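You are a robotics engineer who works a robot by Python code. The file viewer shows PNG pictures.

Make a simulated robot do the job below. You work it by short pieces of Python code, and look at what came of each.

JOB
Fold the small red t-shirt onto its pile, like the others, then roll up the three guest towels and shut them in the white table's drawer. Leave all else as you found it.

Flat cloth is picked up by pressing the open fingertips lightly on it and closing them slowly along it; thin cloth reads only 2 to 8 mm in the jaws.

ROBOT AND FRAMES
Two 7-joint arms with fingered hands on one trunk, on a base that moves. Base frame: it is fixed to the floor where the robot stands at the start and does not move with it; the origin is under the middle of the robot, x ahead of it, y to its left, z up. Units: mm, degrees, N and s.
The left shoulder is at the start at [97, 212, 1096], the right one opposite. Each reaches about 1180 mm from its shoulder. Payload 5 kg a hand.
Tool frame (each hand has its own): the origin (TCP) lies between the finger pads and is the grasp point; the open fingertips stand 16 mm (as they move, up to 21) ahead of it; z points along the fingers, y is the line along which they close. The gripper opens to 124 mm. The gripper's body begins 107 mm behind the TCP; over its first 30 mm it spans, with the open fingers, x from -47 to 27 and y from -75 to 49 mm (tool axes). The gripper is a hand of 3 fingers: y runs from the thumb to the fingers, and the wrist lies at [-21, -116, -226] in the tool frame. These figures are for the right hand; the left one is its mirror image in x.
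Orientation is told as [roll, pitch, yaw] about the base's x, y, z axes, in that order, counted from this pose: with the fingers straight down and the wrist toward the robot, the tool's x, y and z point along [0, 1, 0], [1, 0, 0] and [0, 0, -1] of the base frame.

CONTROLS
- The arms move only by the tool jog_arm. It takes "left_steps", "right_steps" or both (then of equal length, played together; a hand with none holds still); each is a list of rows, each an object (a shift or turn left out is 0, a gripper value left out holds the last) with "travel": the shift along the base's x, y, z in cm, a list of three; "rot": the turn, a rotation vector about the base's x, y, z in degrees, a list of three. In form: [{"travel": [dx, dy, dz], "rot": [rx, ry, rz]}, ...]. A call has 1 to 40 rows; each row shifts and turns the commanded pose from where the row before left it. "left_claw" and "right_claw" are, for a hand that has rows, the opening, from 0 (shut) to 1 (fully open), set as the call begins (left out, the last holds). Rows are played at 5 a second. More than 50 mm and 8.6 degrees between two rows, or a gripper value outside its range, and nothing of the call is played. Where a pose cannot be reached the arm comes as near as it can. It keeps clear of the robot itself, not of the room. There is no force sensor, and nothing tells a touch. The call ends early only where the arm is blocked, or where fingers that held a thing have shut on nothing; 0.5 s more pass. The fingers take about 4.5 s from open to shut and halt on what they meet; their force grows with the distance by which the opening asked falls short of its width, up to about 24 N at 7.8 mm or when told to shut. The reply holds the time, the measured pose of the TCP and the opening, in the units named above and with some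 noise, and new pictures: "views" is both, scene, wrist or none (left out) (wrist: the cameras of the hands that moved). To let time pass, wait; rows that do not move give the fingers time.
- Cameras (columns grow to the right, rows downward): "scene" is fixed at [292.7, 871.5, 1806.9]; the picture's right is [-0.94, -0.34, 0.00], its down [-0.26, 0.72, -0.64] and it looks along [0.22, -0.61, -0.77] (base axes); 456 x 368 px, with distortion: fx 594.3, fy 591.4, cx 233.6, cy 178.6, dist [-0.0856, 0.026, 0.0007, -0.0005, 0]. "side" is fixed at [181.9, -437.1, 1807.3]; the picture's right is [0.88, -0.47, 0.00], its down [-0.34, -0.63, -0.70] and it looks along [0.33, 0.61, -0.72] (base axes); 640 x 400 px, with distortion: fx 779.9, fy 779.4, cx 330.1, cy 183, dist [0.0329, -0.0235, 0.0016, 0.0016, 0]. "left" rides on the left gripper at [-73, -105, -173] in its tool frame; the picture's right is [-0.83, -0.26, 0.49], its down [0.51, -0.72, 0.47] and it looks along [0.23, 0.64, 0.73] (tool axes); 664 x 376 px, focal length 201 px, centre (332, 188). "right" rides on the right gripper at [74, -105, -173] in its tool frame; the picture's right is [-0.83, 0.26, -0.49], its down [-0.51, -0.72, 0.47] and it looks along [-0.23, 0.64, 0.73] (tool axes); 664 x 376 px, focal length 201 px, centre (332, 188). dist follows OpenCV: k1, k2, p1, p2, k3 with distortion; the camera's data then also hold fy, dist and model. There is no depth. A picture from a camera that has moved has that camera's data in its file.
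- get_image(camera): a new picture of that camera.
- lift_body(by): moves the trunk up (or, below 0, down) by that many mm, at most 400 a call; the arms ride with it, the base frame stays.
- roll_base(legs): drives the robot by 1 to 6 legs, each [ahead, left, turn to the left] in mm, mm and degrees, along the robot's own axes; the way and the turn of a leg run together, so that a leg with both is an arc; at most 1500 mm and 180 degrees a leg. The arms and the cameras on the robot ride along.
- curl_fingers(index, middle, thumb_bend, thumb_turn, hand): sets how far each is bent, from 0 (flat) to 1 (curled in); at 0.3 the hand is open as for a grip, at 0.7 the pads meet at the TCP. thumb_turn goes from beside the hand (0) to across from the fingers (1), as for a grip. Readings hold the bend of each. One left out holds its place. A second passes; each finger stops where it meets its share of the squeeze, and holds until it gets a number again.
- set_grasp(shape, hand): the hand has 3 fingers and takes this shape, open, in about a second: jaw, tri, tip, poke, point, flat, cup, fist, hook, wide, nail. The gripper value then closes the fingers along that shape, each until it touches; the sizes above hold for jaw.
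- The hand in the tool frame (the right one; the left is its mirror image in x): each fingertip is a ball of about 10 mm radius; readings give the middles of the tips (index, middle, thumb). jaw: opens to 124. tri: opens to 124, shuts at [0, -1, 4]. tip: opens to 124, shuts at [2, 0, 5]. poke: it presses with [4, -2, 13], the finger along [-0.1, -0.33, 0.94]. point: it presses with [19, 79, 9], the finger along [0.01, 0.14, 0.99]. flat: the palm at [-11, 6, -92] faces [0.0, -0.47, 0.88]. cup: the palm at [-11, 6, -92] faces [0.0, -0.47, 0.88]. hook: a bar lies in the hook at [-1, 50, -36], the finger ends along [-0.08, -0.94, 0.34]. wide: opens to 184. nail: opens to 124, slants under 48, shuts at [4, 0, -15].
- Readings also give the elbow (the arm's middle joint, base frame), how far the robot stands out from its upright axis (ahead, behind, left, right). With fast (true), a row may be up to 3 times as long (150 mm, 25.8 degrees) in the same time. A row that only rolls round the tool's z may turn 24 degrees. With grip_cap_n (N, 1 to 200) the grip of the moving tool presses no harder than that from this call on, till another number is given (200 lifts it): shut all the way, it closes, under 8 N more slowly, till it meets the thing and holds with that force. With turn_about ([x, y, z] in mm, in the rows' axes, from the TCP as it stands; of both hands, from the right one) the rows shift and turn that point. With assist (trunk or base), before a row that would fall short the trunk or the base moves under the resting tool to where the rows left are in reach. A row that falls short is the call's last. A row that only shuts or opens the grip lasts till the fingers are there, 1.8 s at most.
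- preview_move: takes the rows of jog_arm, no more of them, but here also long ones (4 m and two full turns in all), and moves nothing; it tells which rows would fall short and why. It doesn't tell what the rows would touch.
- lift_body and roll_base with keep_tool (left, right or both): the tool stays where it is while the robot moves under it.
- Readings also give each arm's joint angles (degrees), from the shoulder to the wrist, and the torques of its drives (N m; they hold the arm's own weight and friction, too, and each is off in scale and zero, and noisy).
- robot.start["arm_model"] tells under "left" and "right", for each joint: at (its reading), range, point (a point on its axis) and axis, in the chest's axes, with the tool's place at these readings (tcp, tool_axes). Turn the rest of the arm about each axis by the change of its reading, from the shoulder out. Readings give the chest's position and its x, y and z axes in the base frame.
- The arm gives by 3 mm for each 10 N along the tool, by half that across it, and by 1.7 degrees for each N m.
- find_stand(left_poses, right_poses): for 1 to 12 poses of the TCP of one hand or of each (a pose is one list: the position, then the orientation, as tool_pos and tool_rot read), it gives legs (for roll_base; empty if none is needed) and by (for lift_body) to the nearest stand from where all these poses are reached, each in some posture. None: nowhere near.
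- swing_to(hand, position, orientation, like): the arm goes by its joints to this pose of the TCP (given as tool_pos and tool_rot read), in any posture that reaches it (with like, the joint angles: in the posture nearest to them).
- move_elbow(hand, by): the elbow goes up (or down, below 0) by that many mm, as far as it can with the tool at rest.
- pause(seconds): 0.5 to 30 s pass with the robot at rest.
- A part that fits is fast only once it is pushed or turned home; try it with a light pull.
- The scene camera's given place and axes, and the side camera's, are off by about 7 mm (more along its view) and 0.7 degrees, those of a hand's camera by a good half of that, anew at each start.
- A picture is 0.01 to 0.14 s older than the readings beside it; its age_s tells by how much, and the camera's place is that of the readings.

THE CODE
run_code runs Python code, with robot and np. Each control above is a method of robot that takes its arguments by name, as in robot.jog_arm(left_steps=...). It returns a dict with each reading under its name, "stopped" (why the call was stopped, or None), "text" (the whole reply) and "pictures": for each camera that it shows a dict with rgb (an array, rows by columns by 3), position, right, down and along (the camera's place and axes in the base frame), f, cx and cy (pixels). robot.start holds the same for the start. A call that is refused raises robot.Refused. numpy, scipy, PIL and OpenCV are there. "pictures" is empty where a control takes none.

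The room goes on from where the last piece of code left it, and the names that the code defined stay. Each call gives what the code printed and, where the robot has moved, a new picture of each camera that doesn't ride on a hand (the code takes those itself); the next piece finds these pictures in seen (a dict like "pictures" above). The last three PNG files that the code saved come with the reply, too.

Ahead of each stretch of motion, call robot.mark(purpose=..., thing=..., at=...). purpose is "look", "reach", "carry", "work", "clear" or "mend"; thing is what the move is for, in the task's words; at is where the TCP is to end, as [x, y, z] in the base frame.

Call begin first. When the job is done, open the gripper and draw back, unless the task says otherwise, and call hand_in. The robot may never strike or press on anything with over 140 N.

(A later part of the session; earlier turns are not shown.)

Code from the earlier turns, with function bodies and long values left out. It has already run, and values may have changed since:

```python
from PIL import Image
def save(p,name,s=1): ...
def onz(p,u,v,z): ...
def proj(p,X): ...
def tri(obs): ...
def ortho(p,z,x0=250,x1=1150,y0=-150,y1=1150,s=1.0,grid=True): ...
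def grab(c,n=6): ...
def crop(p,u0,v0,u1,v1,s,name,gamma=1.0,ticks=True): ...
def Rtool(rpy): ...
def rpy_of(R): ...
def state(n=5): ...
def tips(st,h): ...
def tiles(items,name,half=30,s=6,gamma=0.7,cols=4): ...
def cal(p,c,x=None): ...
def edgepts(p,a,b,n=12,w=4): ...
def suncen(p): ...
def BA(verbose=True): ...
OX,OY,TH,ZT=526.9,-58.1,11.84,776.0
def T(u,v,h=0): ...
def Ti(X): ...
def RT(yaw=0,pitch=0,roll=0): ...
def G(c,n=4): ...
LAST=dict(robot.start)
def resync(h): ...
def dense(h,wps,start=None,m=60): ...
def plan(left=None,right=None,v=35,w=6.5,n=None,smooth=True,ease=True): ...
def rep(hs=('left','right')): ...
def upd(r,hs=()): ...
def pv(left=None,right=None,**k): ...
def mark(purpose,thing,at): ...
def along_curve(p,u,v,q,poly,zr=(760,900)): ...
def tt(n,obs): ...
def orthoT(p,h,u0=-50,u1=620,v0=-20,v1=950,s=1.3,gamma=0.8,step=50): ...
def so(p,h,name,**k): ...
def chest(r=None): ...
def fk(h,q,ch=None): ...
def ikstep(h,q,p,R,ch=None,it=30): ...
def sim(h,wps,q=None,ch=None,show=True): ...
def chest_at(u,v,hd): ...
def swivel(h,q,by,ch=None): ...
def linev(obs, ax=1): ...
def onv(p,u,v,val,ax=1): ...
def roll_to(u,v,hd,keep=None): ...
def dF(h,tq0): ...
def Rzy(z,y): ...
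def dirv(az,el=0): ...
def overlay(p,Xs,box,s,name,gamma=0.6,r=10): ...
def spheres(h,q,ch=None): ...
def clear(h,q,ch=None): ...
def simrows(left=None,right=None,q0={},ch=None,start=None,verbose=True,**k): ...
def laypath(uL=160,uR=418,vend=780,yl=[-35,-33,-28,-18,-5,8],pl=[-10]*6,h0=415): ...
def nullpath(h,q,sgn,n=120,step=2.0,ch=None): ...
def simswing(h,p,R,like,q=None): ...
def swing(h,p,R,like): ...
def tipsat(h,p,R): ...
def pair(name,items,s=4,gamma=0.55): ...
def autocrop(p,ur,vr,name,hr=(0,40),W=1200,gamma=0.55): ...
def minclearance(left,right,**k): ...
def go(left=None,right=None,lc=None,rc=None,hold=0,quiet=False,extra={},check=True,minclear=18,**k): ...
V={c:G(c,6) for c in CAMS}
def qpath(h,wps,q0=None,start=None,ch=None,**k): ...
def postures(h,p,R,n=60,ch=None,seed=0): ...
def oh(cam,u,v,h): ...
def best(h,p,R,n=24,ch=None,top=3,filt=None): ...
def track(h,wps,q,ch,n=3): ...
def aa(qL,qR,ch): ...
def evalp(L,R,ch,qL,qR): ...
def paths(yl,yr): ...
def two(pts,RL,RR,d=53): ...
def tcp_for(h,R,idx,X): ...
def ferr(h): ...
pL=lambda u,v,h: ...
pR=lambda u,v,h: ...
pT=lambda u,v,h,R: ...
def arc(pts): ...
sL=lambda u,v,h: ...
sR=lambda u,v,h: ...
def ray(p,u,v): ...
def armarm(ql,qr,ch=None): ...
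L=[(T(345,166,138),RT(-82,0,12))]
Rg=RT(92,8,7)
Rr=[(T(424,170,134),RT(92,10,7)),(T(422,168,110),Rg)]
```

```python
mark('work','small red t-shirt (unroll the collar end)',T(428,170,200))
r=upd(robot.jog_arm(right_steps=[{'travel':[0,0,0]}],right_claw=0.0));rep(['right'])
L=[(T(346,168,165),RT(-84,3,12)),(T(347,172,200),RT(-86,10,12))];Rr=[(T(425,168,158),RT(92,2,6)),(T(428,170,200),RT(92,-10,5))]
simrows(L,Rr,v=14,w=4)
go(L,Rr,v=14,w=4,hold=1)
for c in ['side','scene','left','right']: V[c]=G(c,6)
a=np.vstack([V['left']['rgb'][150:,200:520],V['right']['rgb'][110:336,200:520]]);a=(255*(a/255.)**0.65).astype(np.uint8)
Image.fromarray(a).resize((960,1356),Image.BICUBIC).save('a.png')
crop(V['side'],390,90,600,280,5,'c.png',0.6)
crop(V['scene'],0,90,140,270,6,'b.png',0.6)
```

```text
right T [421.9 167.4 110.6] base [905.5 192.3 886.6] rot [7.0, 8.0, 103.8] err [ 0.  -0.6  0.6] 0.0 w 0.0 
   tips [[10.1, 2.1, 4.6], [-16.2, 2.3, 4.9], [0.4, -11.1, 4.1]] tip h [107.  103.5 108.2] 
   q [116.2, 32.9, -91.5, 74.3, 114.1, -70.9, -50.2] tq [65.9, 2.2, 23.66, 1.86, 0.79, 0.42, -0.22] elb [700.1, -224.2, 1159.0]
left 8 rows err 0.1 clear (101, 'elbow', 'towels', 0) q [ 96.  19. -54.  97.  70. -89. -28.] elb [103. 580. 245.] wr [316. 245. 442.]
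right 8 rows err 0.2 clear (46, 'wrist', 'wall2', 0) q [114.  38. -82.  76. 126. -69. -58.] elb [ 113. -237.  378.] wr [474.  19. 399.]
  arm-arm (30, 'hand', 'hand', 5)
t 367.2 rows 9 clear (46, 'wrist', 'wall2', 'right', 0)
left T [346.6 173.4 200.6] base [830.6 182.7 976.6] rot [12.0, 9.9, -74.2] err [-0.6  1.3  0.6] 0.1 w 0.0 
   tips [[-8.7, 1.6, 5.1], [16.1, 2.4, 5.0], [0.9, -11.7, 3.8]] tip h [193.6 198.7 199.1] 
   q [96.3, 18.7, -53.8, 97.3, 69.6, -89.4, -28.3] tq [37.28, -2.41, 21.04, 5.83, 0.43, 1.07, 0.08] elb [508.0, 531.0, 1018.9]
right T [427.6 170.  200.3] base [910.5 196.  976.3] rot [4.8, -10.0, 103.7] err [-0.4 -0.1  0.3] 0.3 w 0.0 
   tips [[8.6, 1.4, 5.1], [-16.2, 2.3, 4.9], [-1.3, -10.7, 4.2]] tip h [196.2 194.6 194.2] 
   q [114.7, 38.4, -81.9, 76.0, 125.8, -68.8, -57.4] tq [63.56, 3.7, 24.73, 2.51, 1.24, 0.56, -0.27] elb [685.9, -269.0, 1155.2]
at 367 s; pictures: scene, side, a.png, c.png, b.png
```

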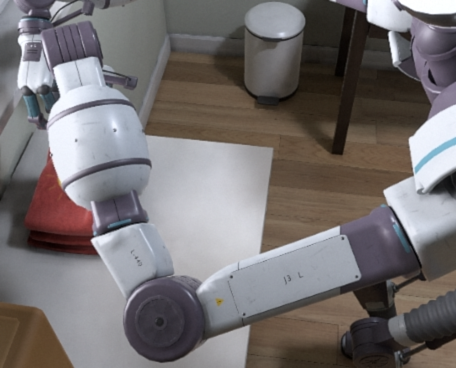

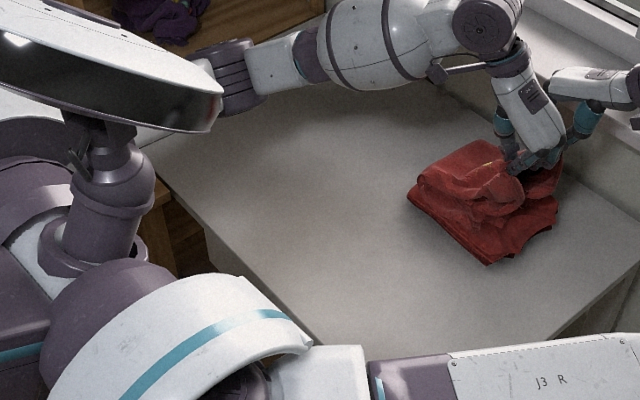

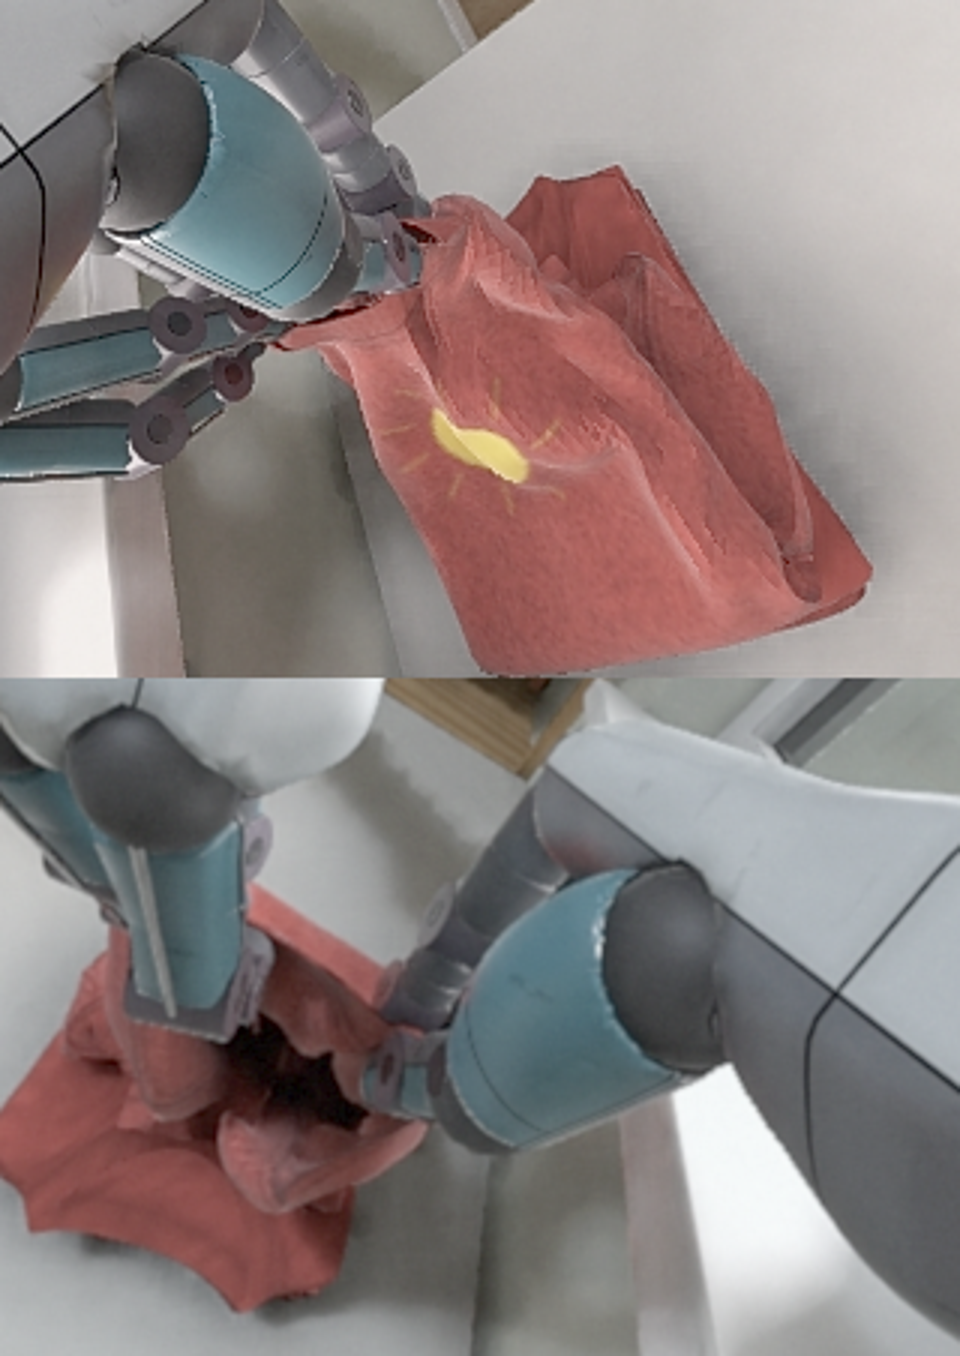

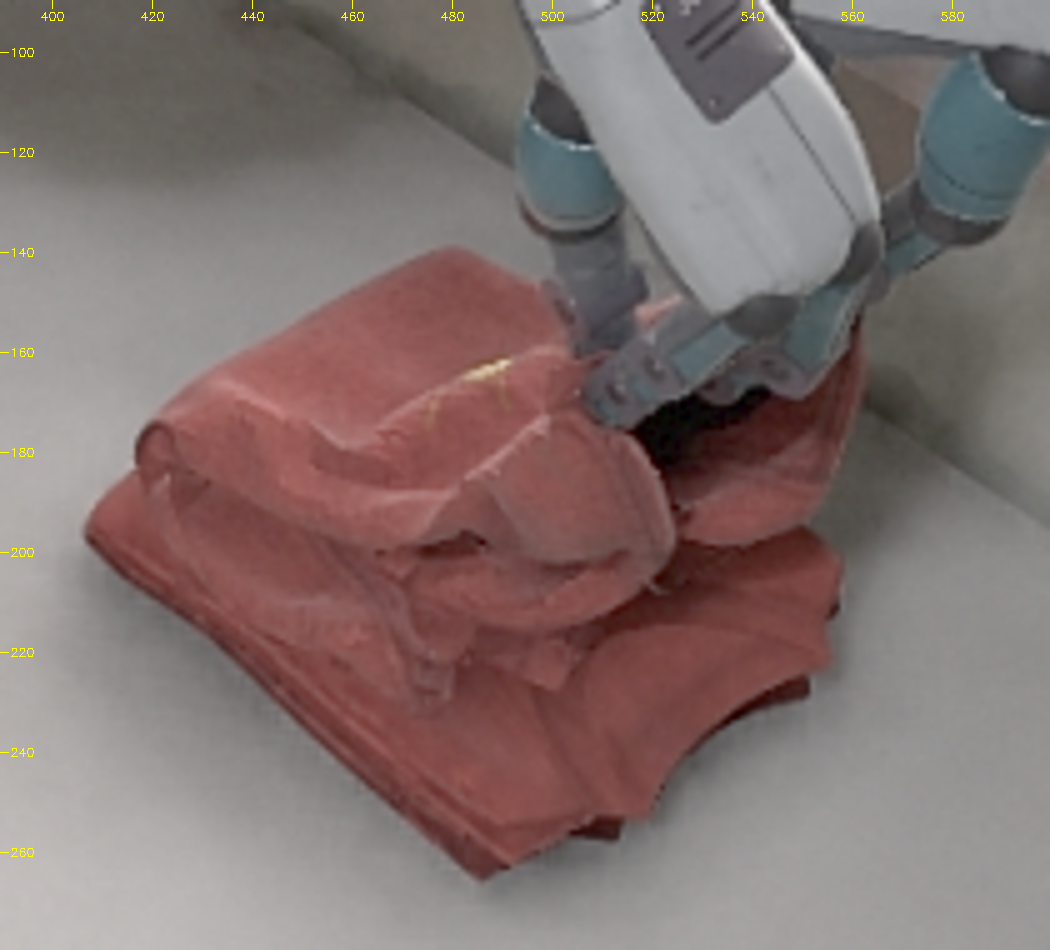

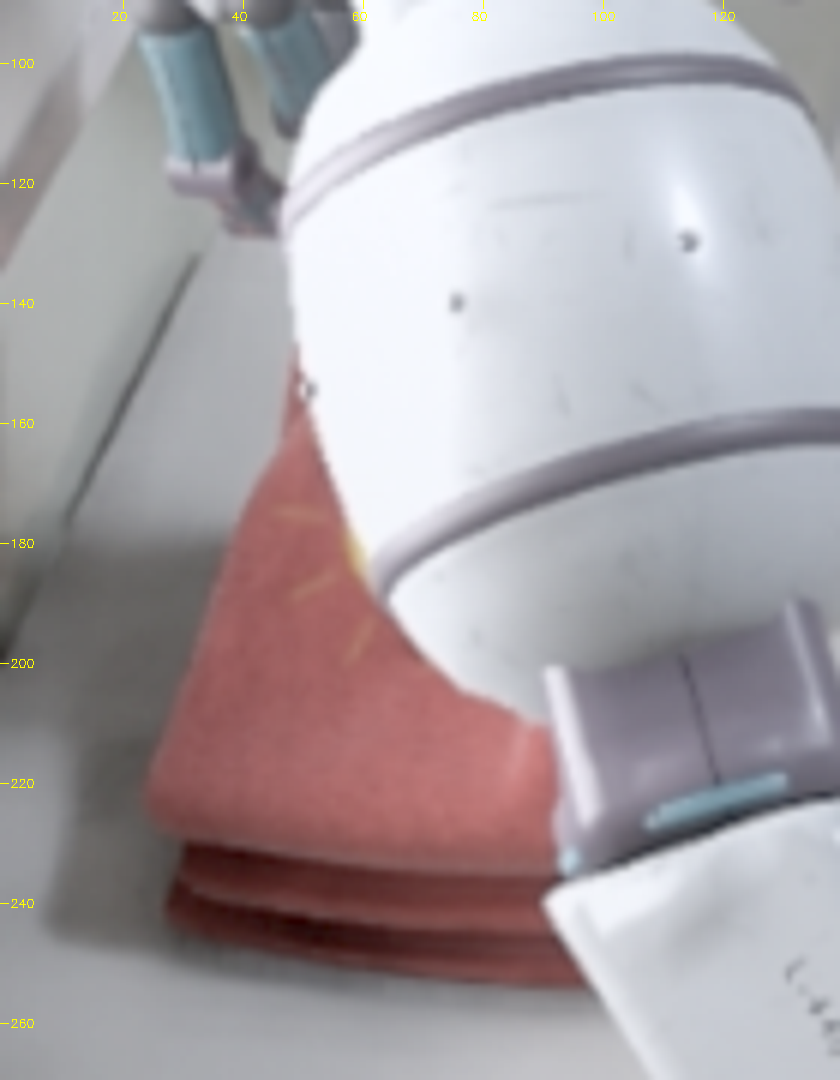

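```python
L=[(T(347,205,232),RT(-86,8,12)),(T(347,250,258),RT(-86,4,12))];Rr=[(T(428,204,232),RT(92,-8,5)),(T(428,249,258),RT(92,-4,5))]
simrows(L,Rr,v=16,w=4)
mark('work','small red t-shirt (square the half fold)',T(388,250,258))
go(L,Rr,v=16,w=4,hold=1)
def four(sb=(390,60,600,280),cb=(0,90,140,270),n=6):
    for c in ['side','scene','left','right']: V[c]=G(c,n)
    a=np.vstack([V['left']['rgb'][150:,200:520],V['right']['rgb'][110:336,200:520]]);a=(255*(a/255.)**0.65).astype(np.uint8)
    Image.fromarray(a).resize((960,1356),Image.BICUBIC).save('a.png')
    crop(V['side'],*sb,5,'c.png',0.6)
    crop(V['scene'],*cb,6,'b.png',0.6)
four()
```

```text
left 8 rows err 0.2 clear (155, 'elbow', 'towels', 7) q [ 96.  26. -46. 101.  78. -90. -32.] elb [ 81. 640. 253.] wr [314. 348. 491.]
right 8 rows err 0.2 clear (46, 'wrist', 'wall2', 0) q [122.  30. -85.  74. 122. -71. -48.] elb [ 146. -176.  427.] wr [474. 119. 472.]
  arm-arm (30, 'hand', 'hand', 0)
t 369.4 rows 9 clear (46, 'wrist', 'wall2', 'right', 0)
left T [347.  250.7 258.7] base [ 815.1  258.5 1034.7] rot [12.2, 4.2, -74.3] err [-0.1  0.7  0.7] 0.3 w 0.0 
   tips [[-8.7, 1.6, 5.1], [16.1, 2.4, 5.0], [0.9, -11.7, 3.8]] tip h [251.8 257.  256. ] 
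   q [95.7, 26.0, -45.9, 100.6, 77.3, -90.0, -31.8] tq [36.69, -0.23, 19.77, 4.72, 0.46, 0.99, 0.13] elb [473.8, 584.8, 1030.0]
right T [427.7 248.9 258.6] base [ 894.4  273.3 1034.6] rot [4.8, -4.1, 103.7] err [-0.3 -0.1  0.6] 0.3 w 0.0 
   tips [[8.6, 1.4, 5.1], [-16.2, 2.3, 4.9], [-1.3, -10.7, 4.2]] tip h [254.3 252.5 253.6] 
   q [121.0, 30.1, -83.6, 73.9, 121.3, -70.7, -47.4] tq [66.5, 2.66, 23.95, 1.48, 0.94, 0.69, -0.24] elb [705.9, -201.1, 1200.1]
at 370 s; pictures: scene, side, a.png, c.png, b.png
```

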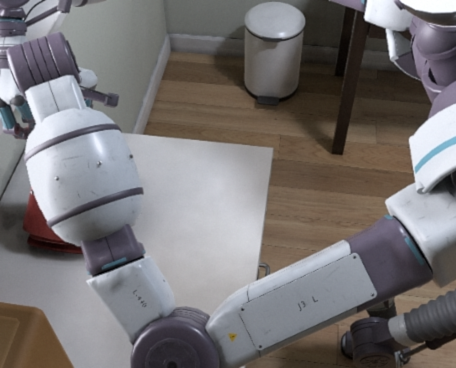

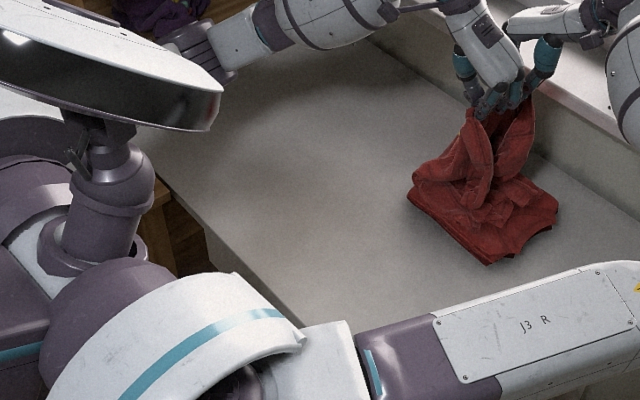

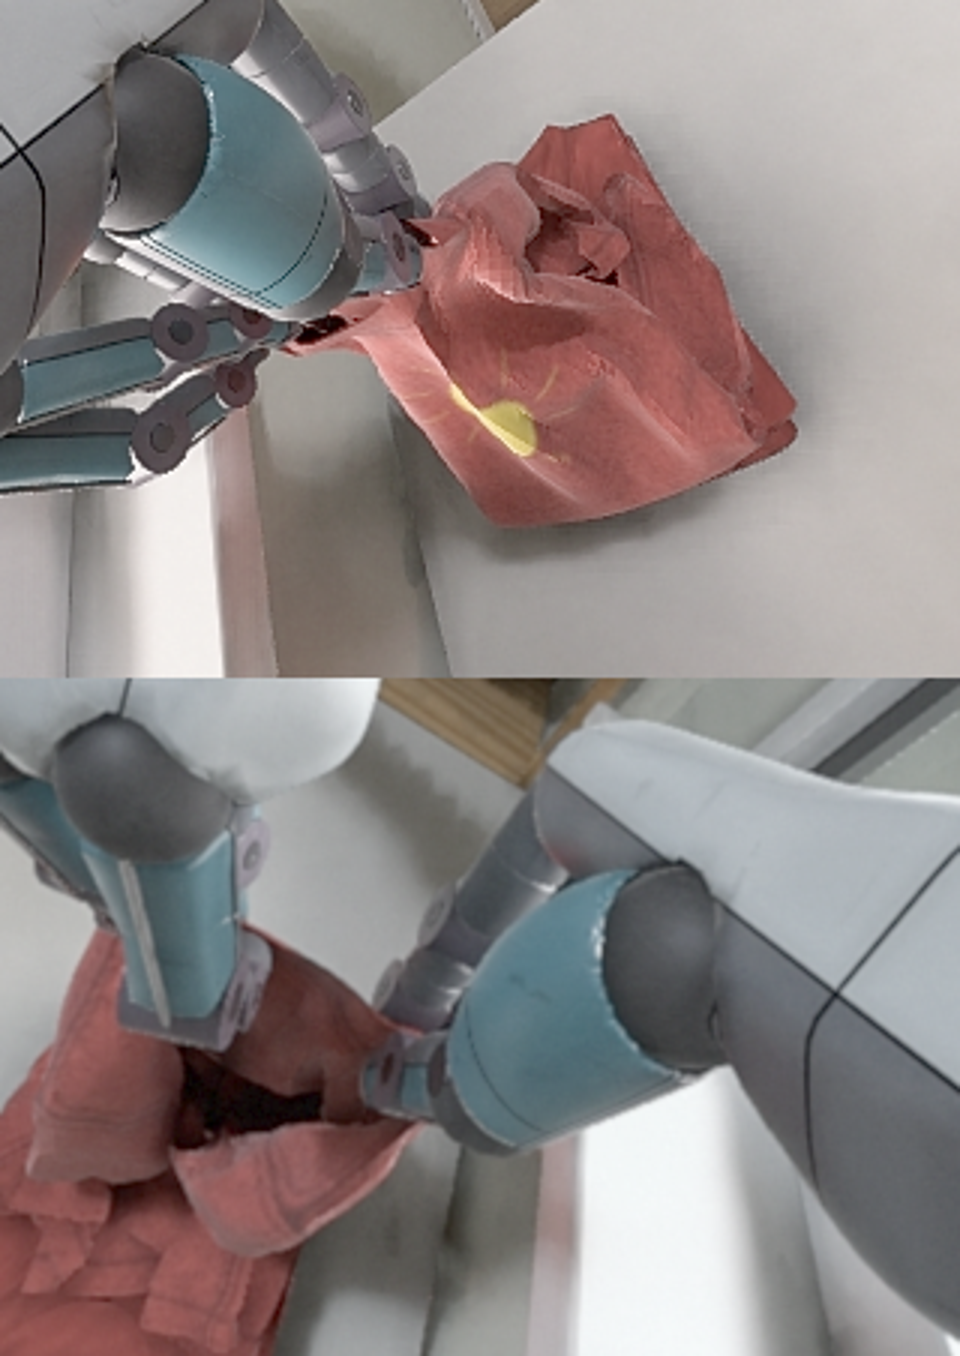

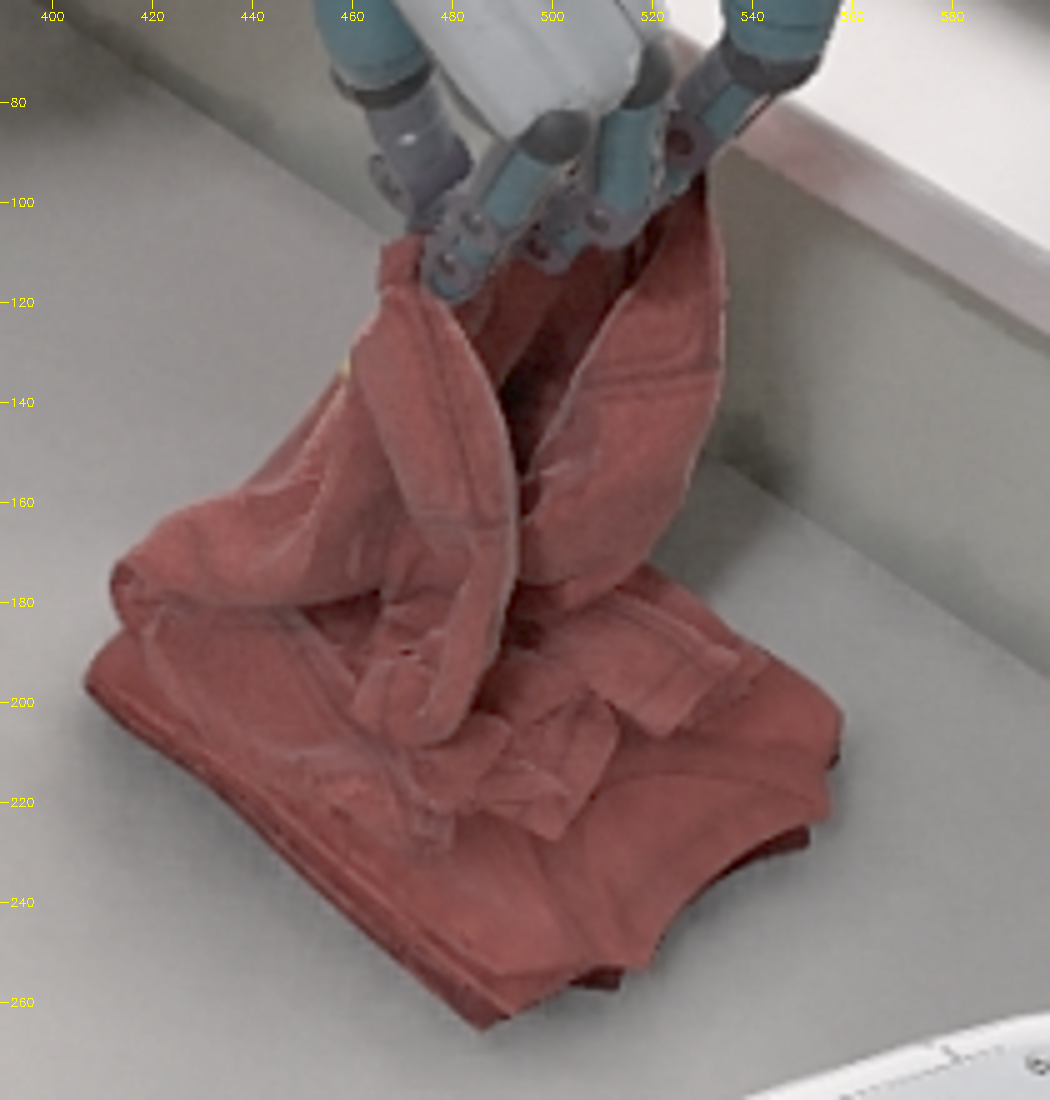

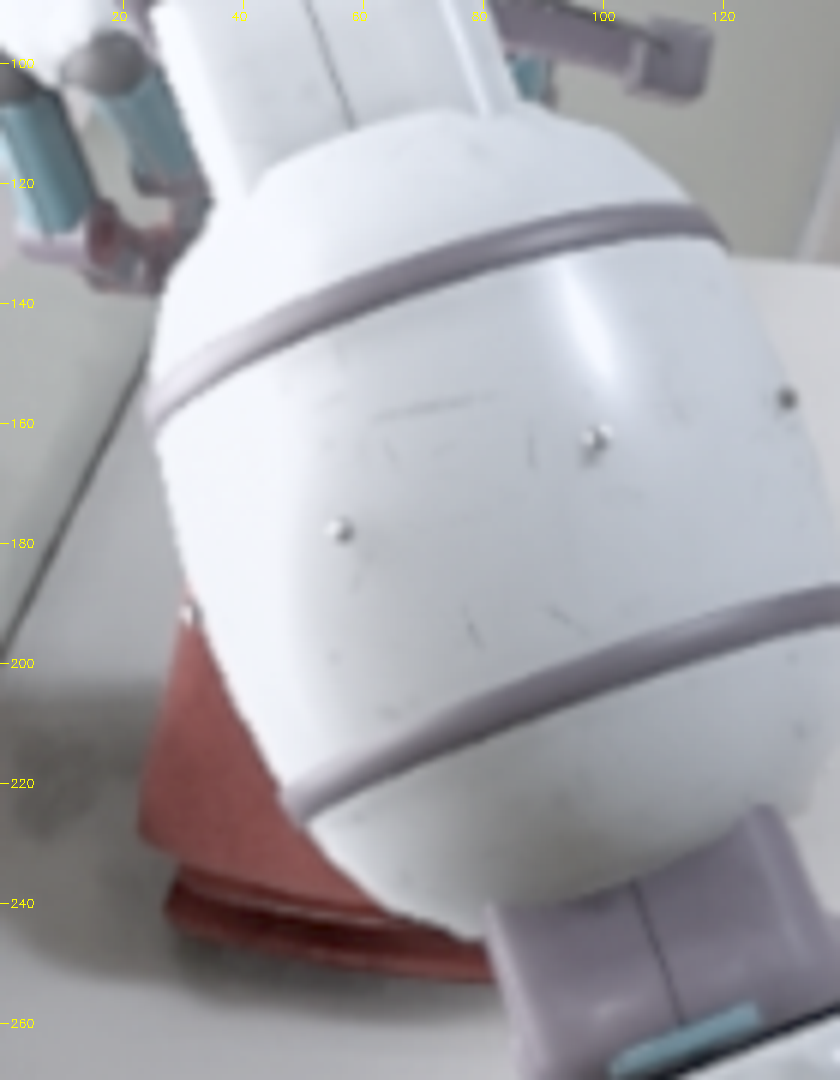

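```python
L=[(T(348,200,220),RT(-86,10,12)),(T(349,158,165),RT(-86,20,12)),(T(350,130,116),RT(-86,28,10)),(T(350,118,84),RT(-86,33,9))]
Rr=[(T(429,199,220),RT(92,-10,4)),(T(430,157,165),RT(92,-20,0)),(T(431,129,116),RT(92,-28,-4)),(T(431,117,84),RT(92,-33,-7))]
Q,_=simrows(L,Rr,v=18,w=4)
o,e=plan(L,Rr,v=18,w=4);print(robot.preview_move(**o)['text'])
for h in [60,70,80]: print(h,Ti(onz(V['side'],411.5,175,ZT+h)).round(0),Ti(onz(V['scene'],23,228,ZT+h)).round(0))
```

```text
left 14 rows err 0.1 clear (103, 'hand', 'table', 13) q [ 99.   6. -69.  81.  60. -97. -27.] elb [128. 471. 249.] wr [338.  91. 337.]
right 14 rows err 0.1 clear (30, 'wrist', 'sill', 12) q [ 91.  46. -67.  77. 139. -57. -88.] elb [  36. -296.  252.] wr [ 432. -104.  211.]
  arm-arm (-1, 'hand', 'hand', 13)
every row is in reach
left fingertips at the last pose, as now bent (base frame): [[837.0, 130.0, 854.0], [861.0, 135.0, 857.0], [843.0, 142.0, 863.0]]
right fingertips at the last pose, as now bent (base frame): [[916.0, 148.0, 856.0], [939.0, 152.0, 859.0], [927.0, 138.0, 851.0]]
60 [315. 349.  60.] [474. 346.  60.]
70 [308. 342.  70.] [469. 352.  70.]
80 [300. 335.  80.] [463. 358.  80.]
at 370 s; pictures: scene, side
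```

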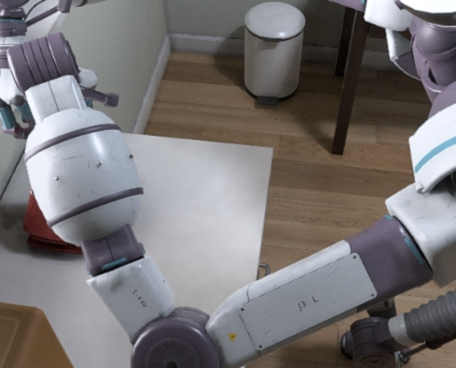

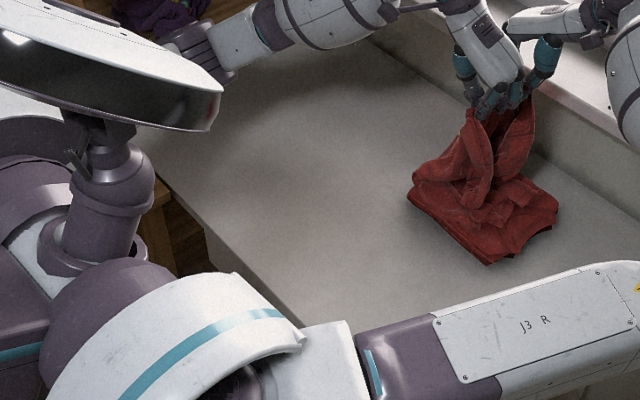

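```python
L=[(T(348,200,220),RT(-86,10,13)),(T(349,158,165),RT(-86,18,15)),(T(350,131,116),RT(-86,25,17)),(T(350,119,84),RT(-86,30,18))]
Rr=[(T(429,199,220),RT(92,-10,4)),(T(430,157,165),RT(92,-18,1)),(T(431,130,116),RT(92,-23,-2)),(T(431,118,84),RT(92,-26,-4))]
Q,_=simrows(L,Rr,v=18,w=4)
mark('work','small red t-shirt (lay the top half down)',T(390,118,84))
go(L,Rr,v=18,w=4,hold=1)
four(sb=(390,120,600,290))
```

```text
left 14 rows err 0.1 clear (104, 'hand', 'table', 13) q [ 97.   9. -70.  89.  54. -92. -28.] elb [120. 498. 237.] wr [301. 105. 333.]
right 14 rows err 0.1 clear (26, 'wrist', 'sill', 13) q [ 96.  45. -72.  76. 134. -59. -81.] elb [  52. -289.  276.] wr [444. -85. 237.]
  arm-arm (23, 'hand', 'hand', 12)
t 372.9 rows 15 clear (26, 'wrist', 'sill', 'right', 13)
left T [349.2 119.9  84. ] base [844.1 130.9 860. ] rot [18.2, 29.7, -73.9] err [-0.9  0.7  0. ] 0.4 w 0.0 
   tips [[-8.7, 1.6, 5.1], [15.2, 3.1, 5.1], [1.0, -10.5, 4.7]] tip h [76.6 82.4 85.6] 
   q [96.9, 9.3, -69.6, 89.5, 54.2, -92.3, -27.9] tq [36.47, -4.48, 22.35, 7.41, 0.15, 0.45, 0.06] elb [540.5, 455.0, 1011.0]
right T [430.4 118.   85. ] base [923.9 145.7 861. ] rot [-4.2, -25.9, 104.0] err [-0.6 -0.1  1. ] 0.2 w 0.0 
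   tips [[8.6, 1.4, 5.1], [-16.2, 2.3, 4.9], [-1.3, -10.7, 4.2]] tip h [80.5 82.7 76.6] 
   q [96.0, 45.5, -71.8, 76.7, 133.9, -58.5, -81.1] tq [59.11, 12.2, 21.77, 6.66, 1.27, 0.32, -0.2] elb [636.8, -331.0, 1051.9]
at 382 s; pictures: scene, side, a.png, c.png, b.png
```

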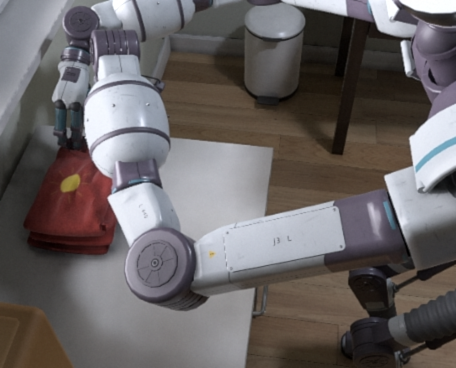

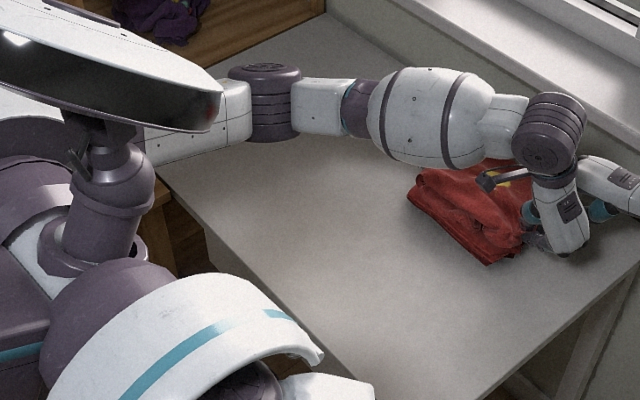

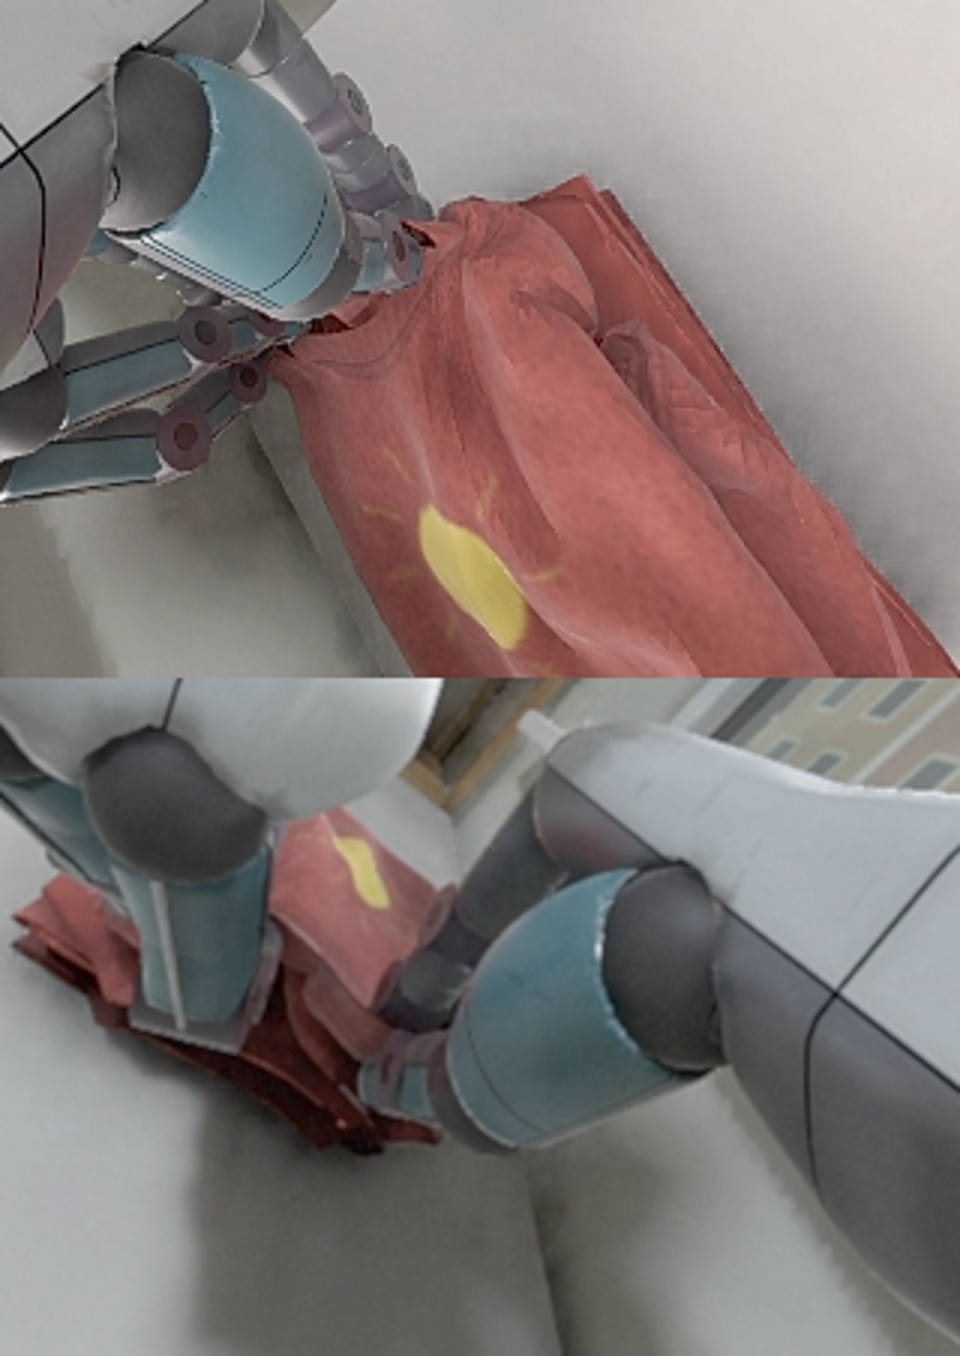

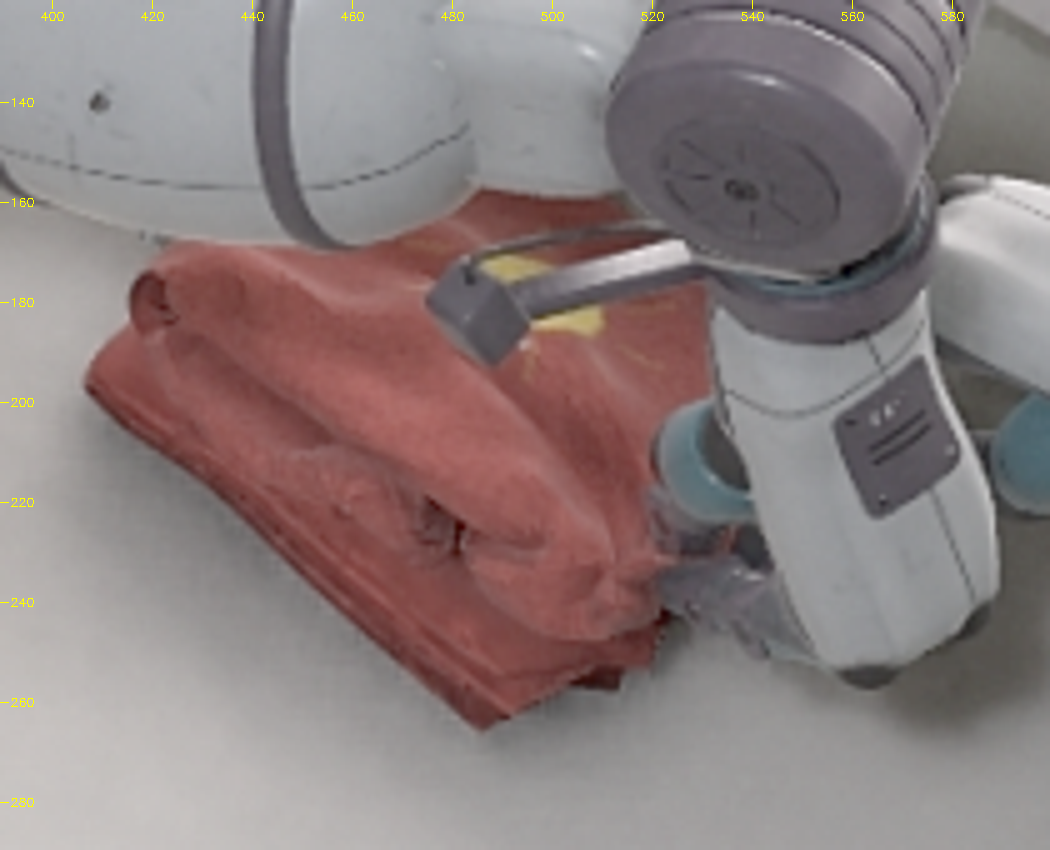

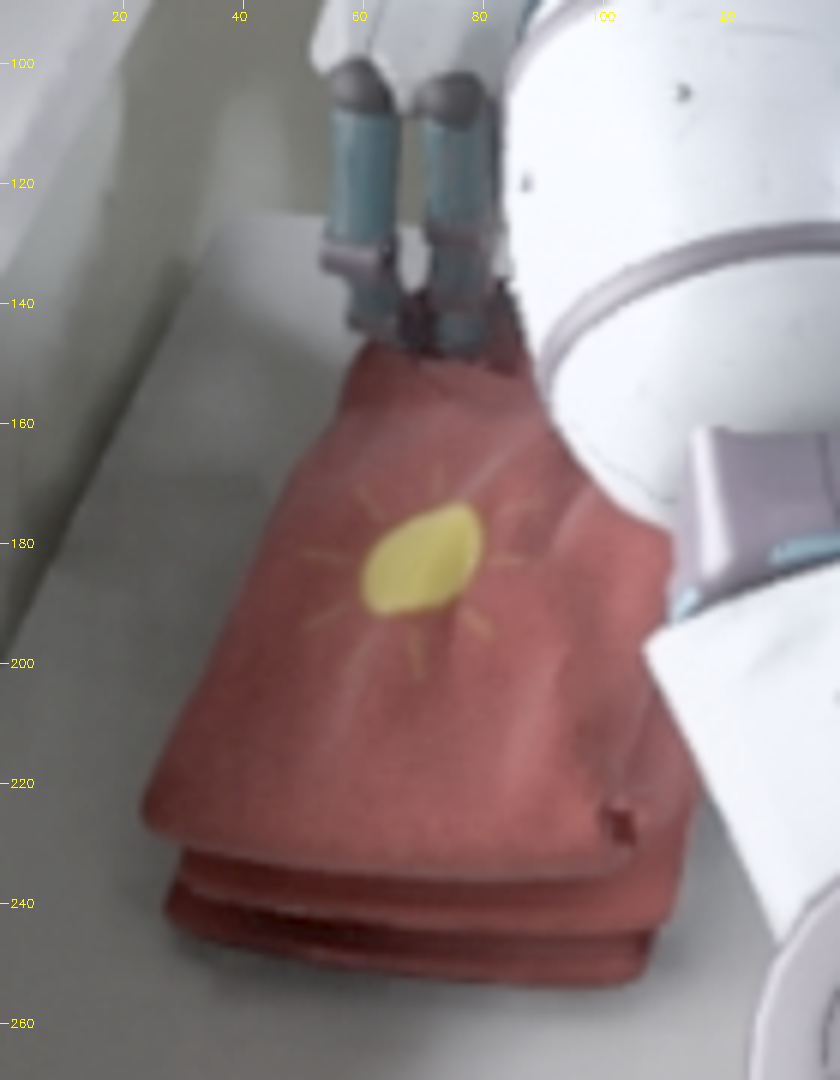

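```python
RL=RT(-86,30,18);RR=RT(92,-26,-4)
L=[(T(350,127,68),RL)];Rr=[(T(431,126,68),RR)]
simrows(L,Rr,v=7)
go(L,Rr,v=7,quiet=True,minclear=15)
mark('clear','small red t-shirt',T(390,80,140))
r=upd(robot.jog_arm(left_steps=[{'travel':[0,0,0]}]*1,right_steps=[{'travel':[0,0,0]}]*1,left_claw=0.4,right_claw=0.4));print(r['stopped']);rep()
L=[(T(346,98,86),RL),(T(325,80,150),RT(-86,22,18))];Rr=[(T(431,97,86),RR),(T(428,70,150),RT(92,-18,-3))]
simrows(L,Rr,v=16)
go(L,Rr,v=16,hold=1,minclear=15)
four(sb=(390,120,600,290))
```

```text
left 5 rows err 0.0 clear (88, 'hand', 'table', 4) q [ 96.  10. -70.  89.  54. -91. -29.] elb [116. 505. 228.] wr [301. 113. 317.]
right 5 rows err 0.0 clear (21, 'wrist', 'sill', 4) q [ 95.  44. -72.  76. 134. -58. -82.] elb [  54. -283.  268.] wr [444. -77. 221.]
  arm-arm (23, 'hand', 'hand', 0)
None
left T [349.6 128.   68.9] base [842.8 138.9 844.9] rot [18.2, 29.7, -74.0] err [-0.6  0.9  0.9] 0.4 w 49.6 
   tips [[-8.2, 34.6, 5.2], [15.8, 34.0, 4.2], [-0.6, -35.4, 2.6]] tip h [45.2 52.9 84.1] 
   q [95.8, 10.3, -70.0, 89.8, 53.6, -91.2, -28.4] tq [36.89, -4.47, 21.57, 7.72, 0.02, 0.42, 0.1] elb [535.1, 462.1, 1002.9]
right T [430.6 126.2  68.3] base [922.4 153.8 844.3] rot [-4.2, -25.9, 104.0] err [-0.5  0.1  0.3] 0.2 w 50.5 
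   tips [[8.9, 35.2, 4.7], [-15.7, 33.8, 4.5], [0.6, -36.5, 2.7]] tip h [78.9 80.1 49.9] 
   q [95.6, 44.6, -72.8, 76.0, 134.3, -57.4, -82.2] tq [59.27, 12.3, 22.95, 7.16, 1.44, 0.2, -0.11] elb [638.9, -325.0, 1046.9]
left 9 rows err 0.2 clear (90, 'hand', 'table', 0) q [ 98.   8. -65.  94.  57. -93. -24.] elb [125. 490. 246.] wr [274. 101. 398.]
right 9 rows err 0.2 clear (22, 'wrist', 'sill', 0) q [105.  49. -75.  79. 130. -64. -73.] elb [  50. -312.  332.] wr [ 444. -110.  329.]
  arm-arm (24, 'hand', 'hand', 0)
t 390.5 rows 10 clear (22, 'wrist', 'sill', 'right', 0)
left T [324.4  81.5 150.7] base [827.7  88.2 926.7] rot [18.3, 21.8, -74.0] err [-0.9  1.3  0.7] 0.3 w 49.3 
   tips [[-7.8, 33.6, 5.0], [15.8, 34.0, 4.2], [-0.6, -35.4, 2.6]] tip h [131.5 139.  161.4] 
   q [98.1, 8.3, -64.8, 94.6, 57.1, -92.6, -23.5] tq [36.38, -4.47, 21.26, 6.95, 0.07, 0.56, 0.09] elb [548.0, 450.0, 1023.2]
right T [427.4  70.2 150.6] base [930.8  98.3 926.6] rot [-3.2, -18.0, 103.8] err [-0.6  0.1  0.6] 0.2 w 50.5 
   tips [[8.9, 35.2, 4.7], [-15.7, 33.8, 4.5], [0.6, -36.5, 2.7]] tip h [156.5 157.6 136.7] 
   q [105.0, 49.4, -75.6, 79.6, 129.6, -63.7, -72.8] tq [57.67, 9.89, 24.35, 5.2, 1.33, 0.37, -0.25] elb [639.0, -355.0, 1108.9]
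at 391 s; pictures: scene, side, a.png, c.png, b.png
```

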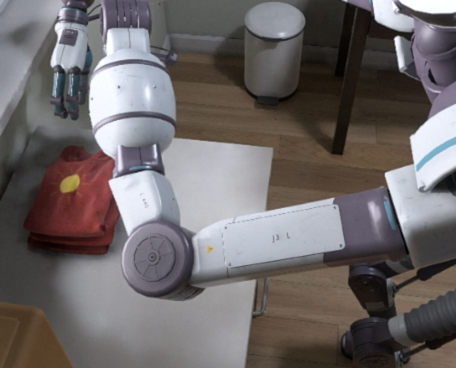

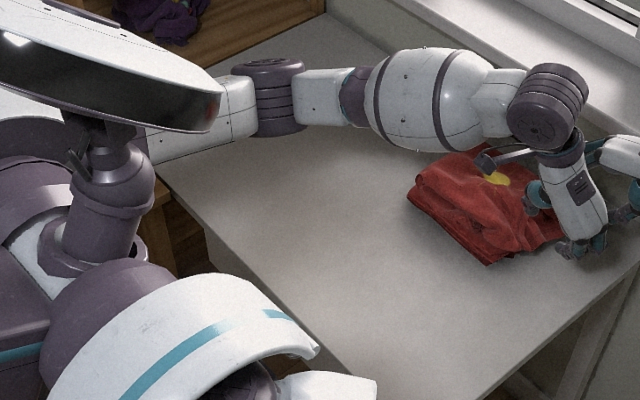

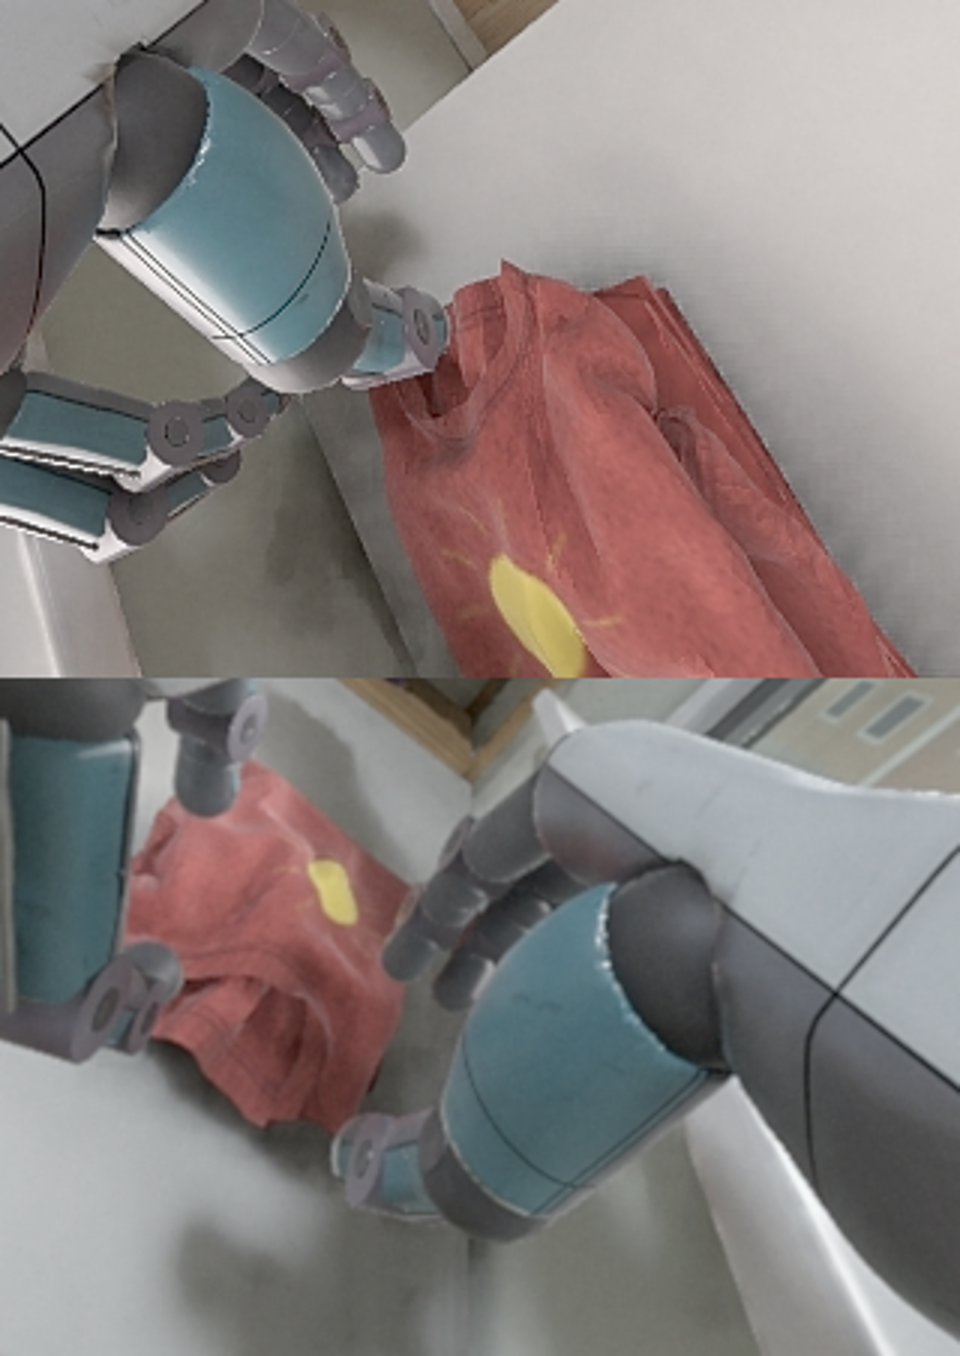

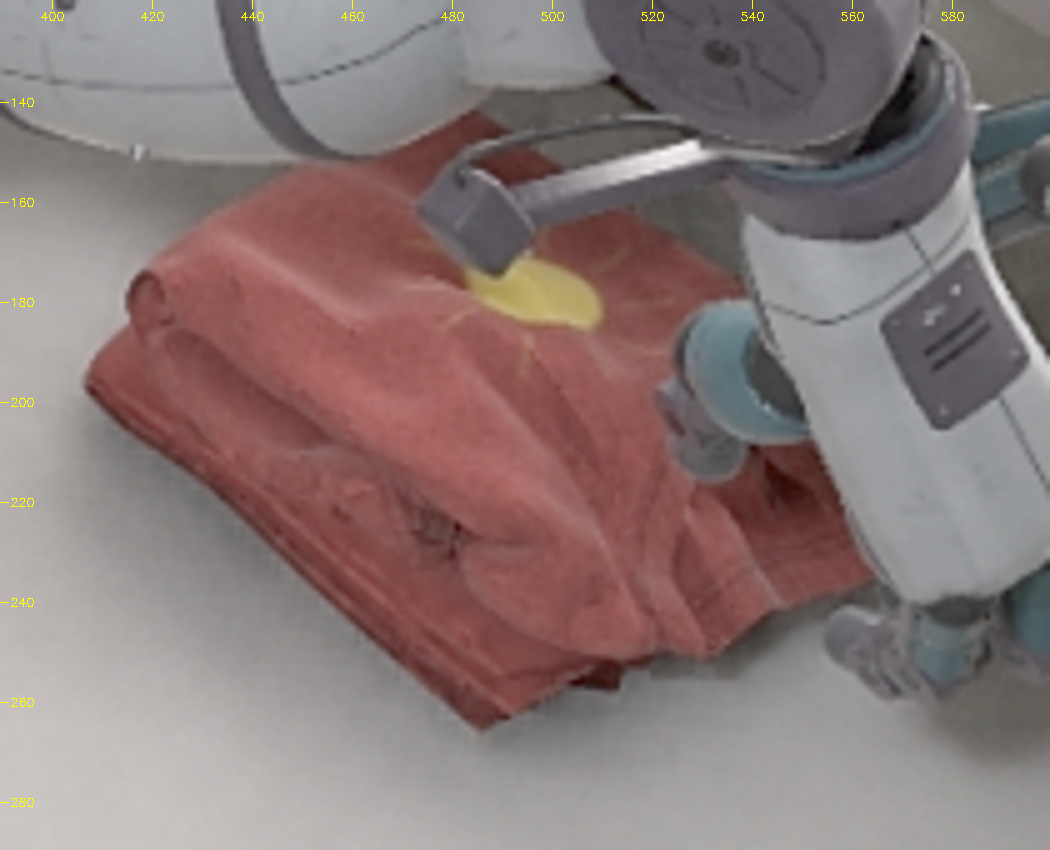

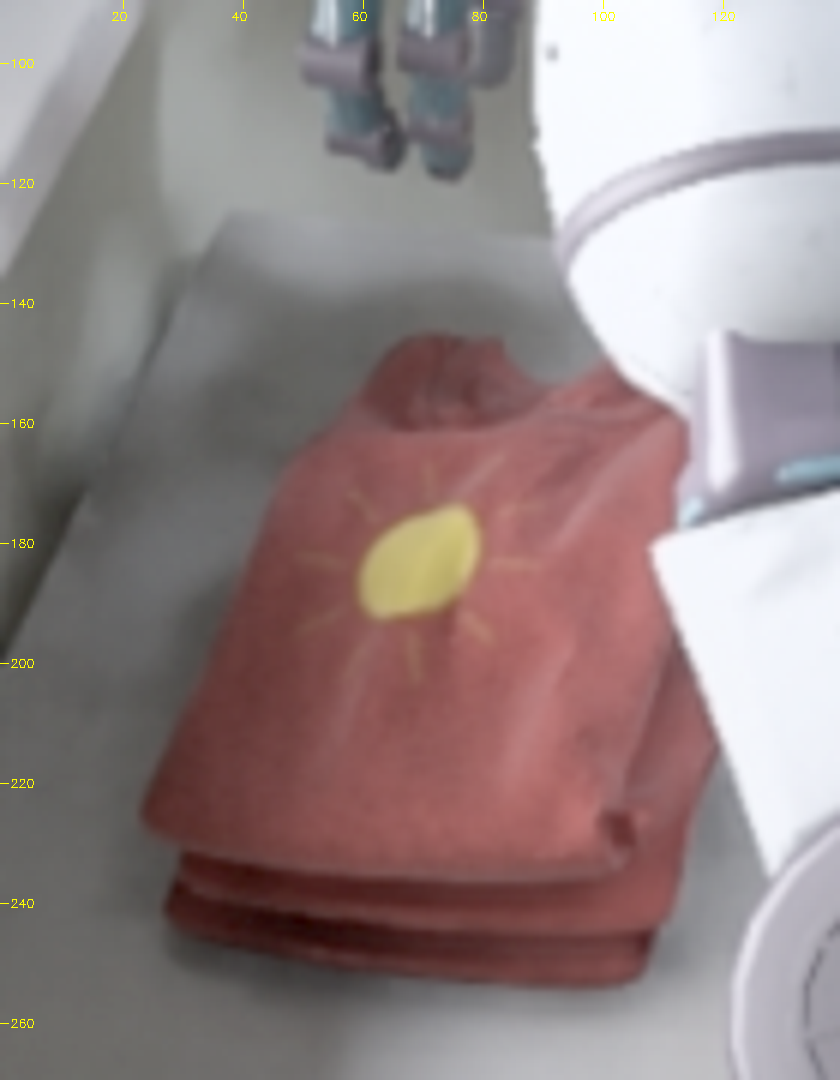

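```python
X=tt('sun',[('scene',69.5,183),('side',497,178),('right',311,181)])
X=tt('near collar pt',[('side',529,251),('left',368,237)])
X=tt('far collar pt',[('scene',70,145.5),('right',312,260)])
X=tt('near fold',[('scene',103,227.5),('side',419,179)])
X=tt('far fold',[('scene',24,225),('side',484,142)])
a=[orthoT(V[c],h,u0=250,u1=530,v0=60,v1=400,s=2.2,gamma=0.6) for c,h in [('scene',65),('side',65)]]
Image.fromarray(np.hstack(a)).save('a.png')
```

```text
sun [405. 236.  82.] [875.2 255.7 857.8] [1.4, 0.4, 1.6]
near collar pt [339. 106.  58.] [836.5 115.6 834.3] [1.7, 1.7]
far collar pt [455. 107.  54.] [950.1 140.  829.5] [0.8, 0.8]
near fold [311. 327.  69.] [764.  326.  845.3] [0.6, 0.6]
far fold [482. 331.  50.] [931.2 364.6 826. ] [2.2, 2.2]
at 391 s; pictures: a.png
```

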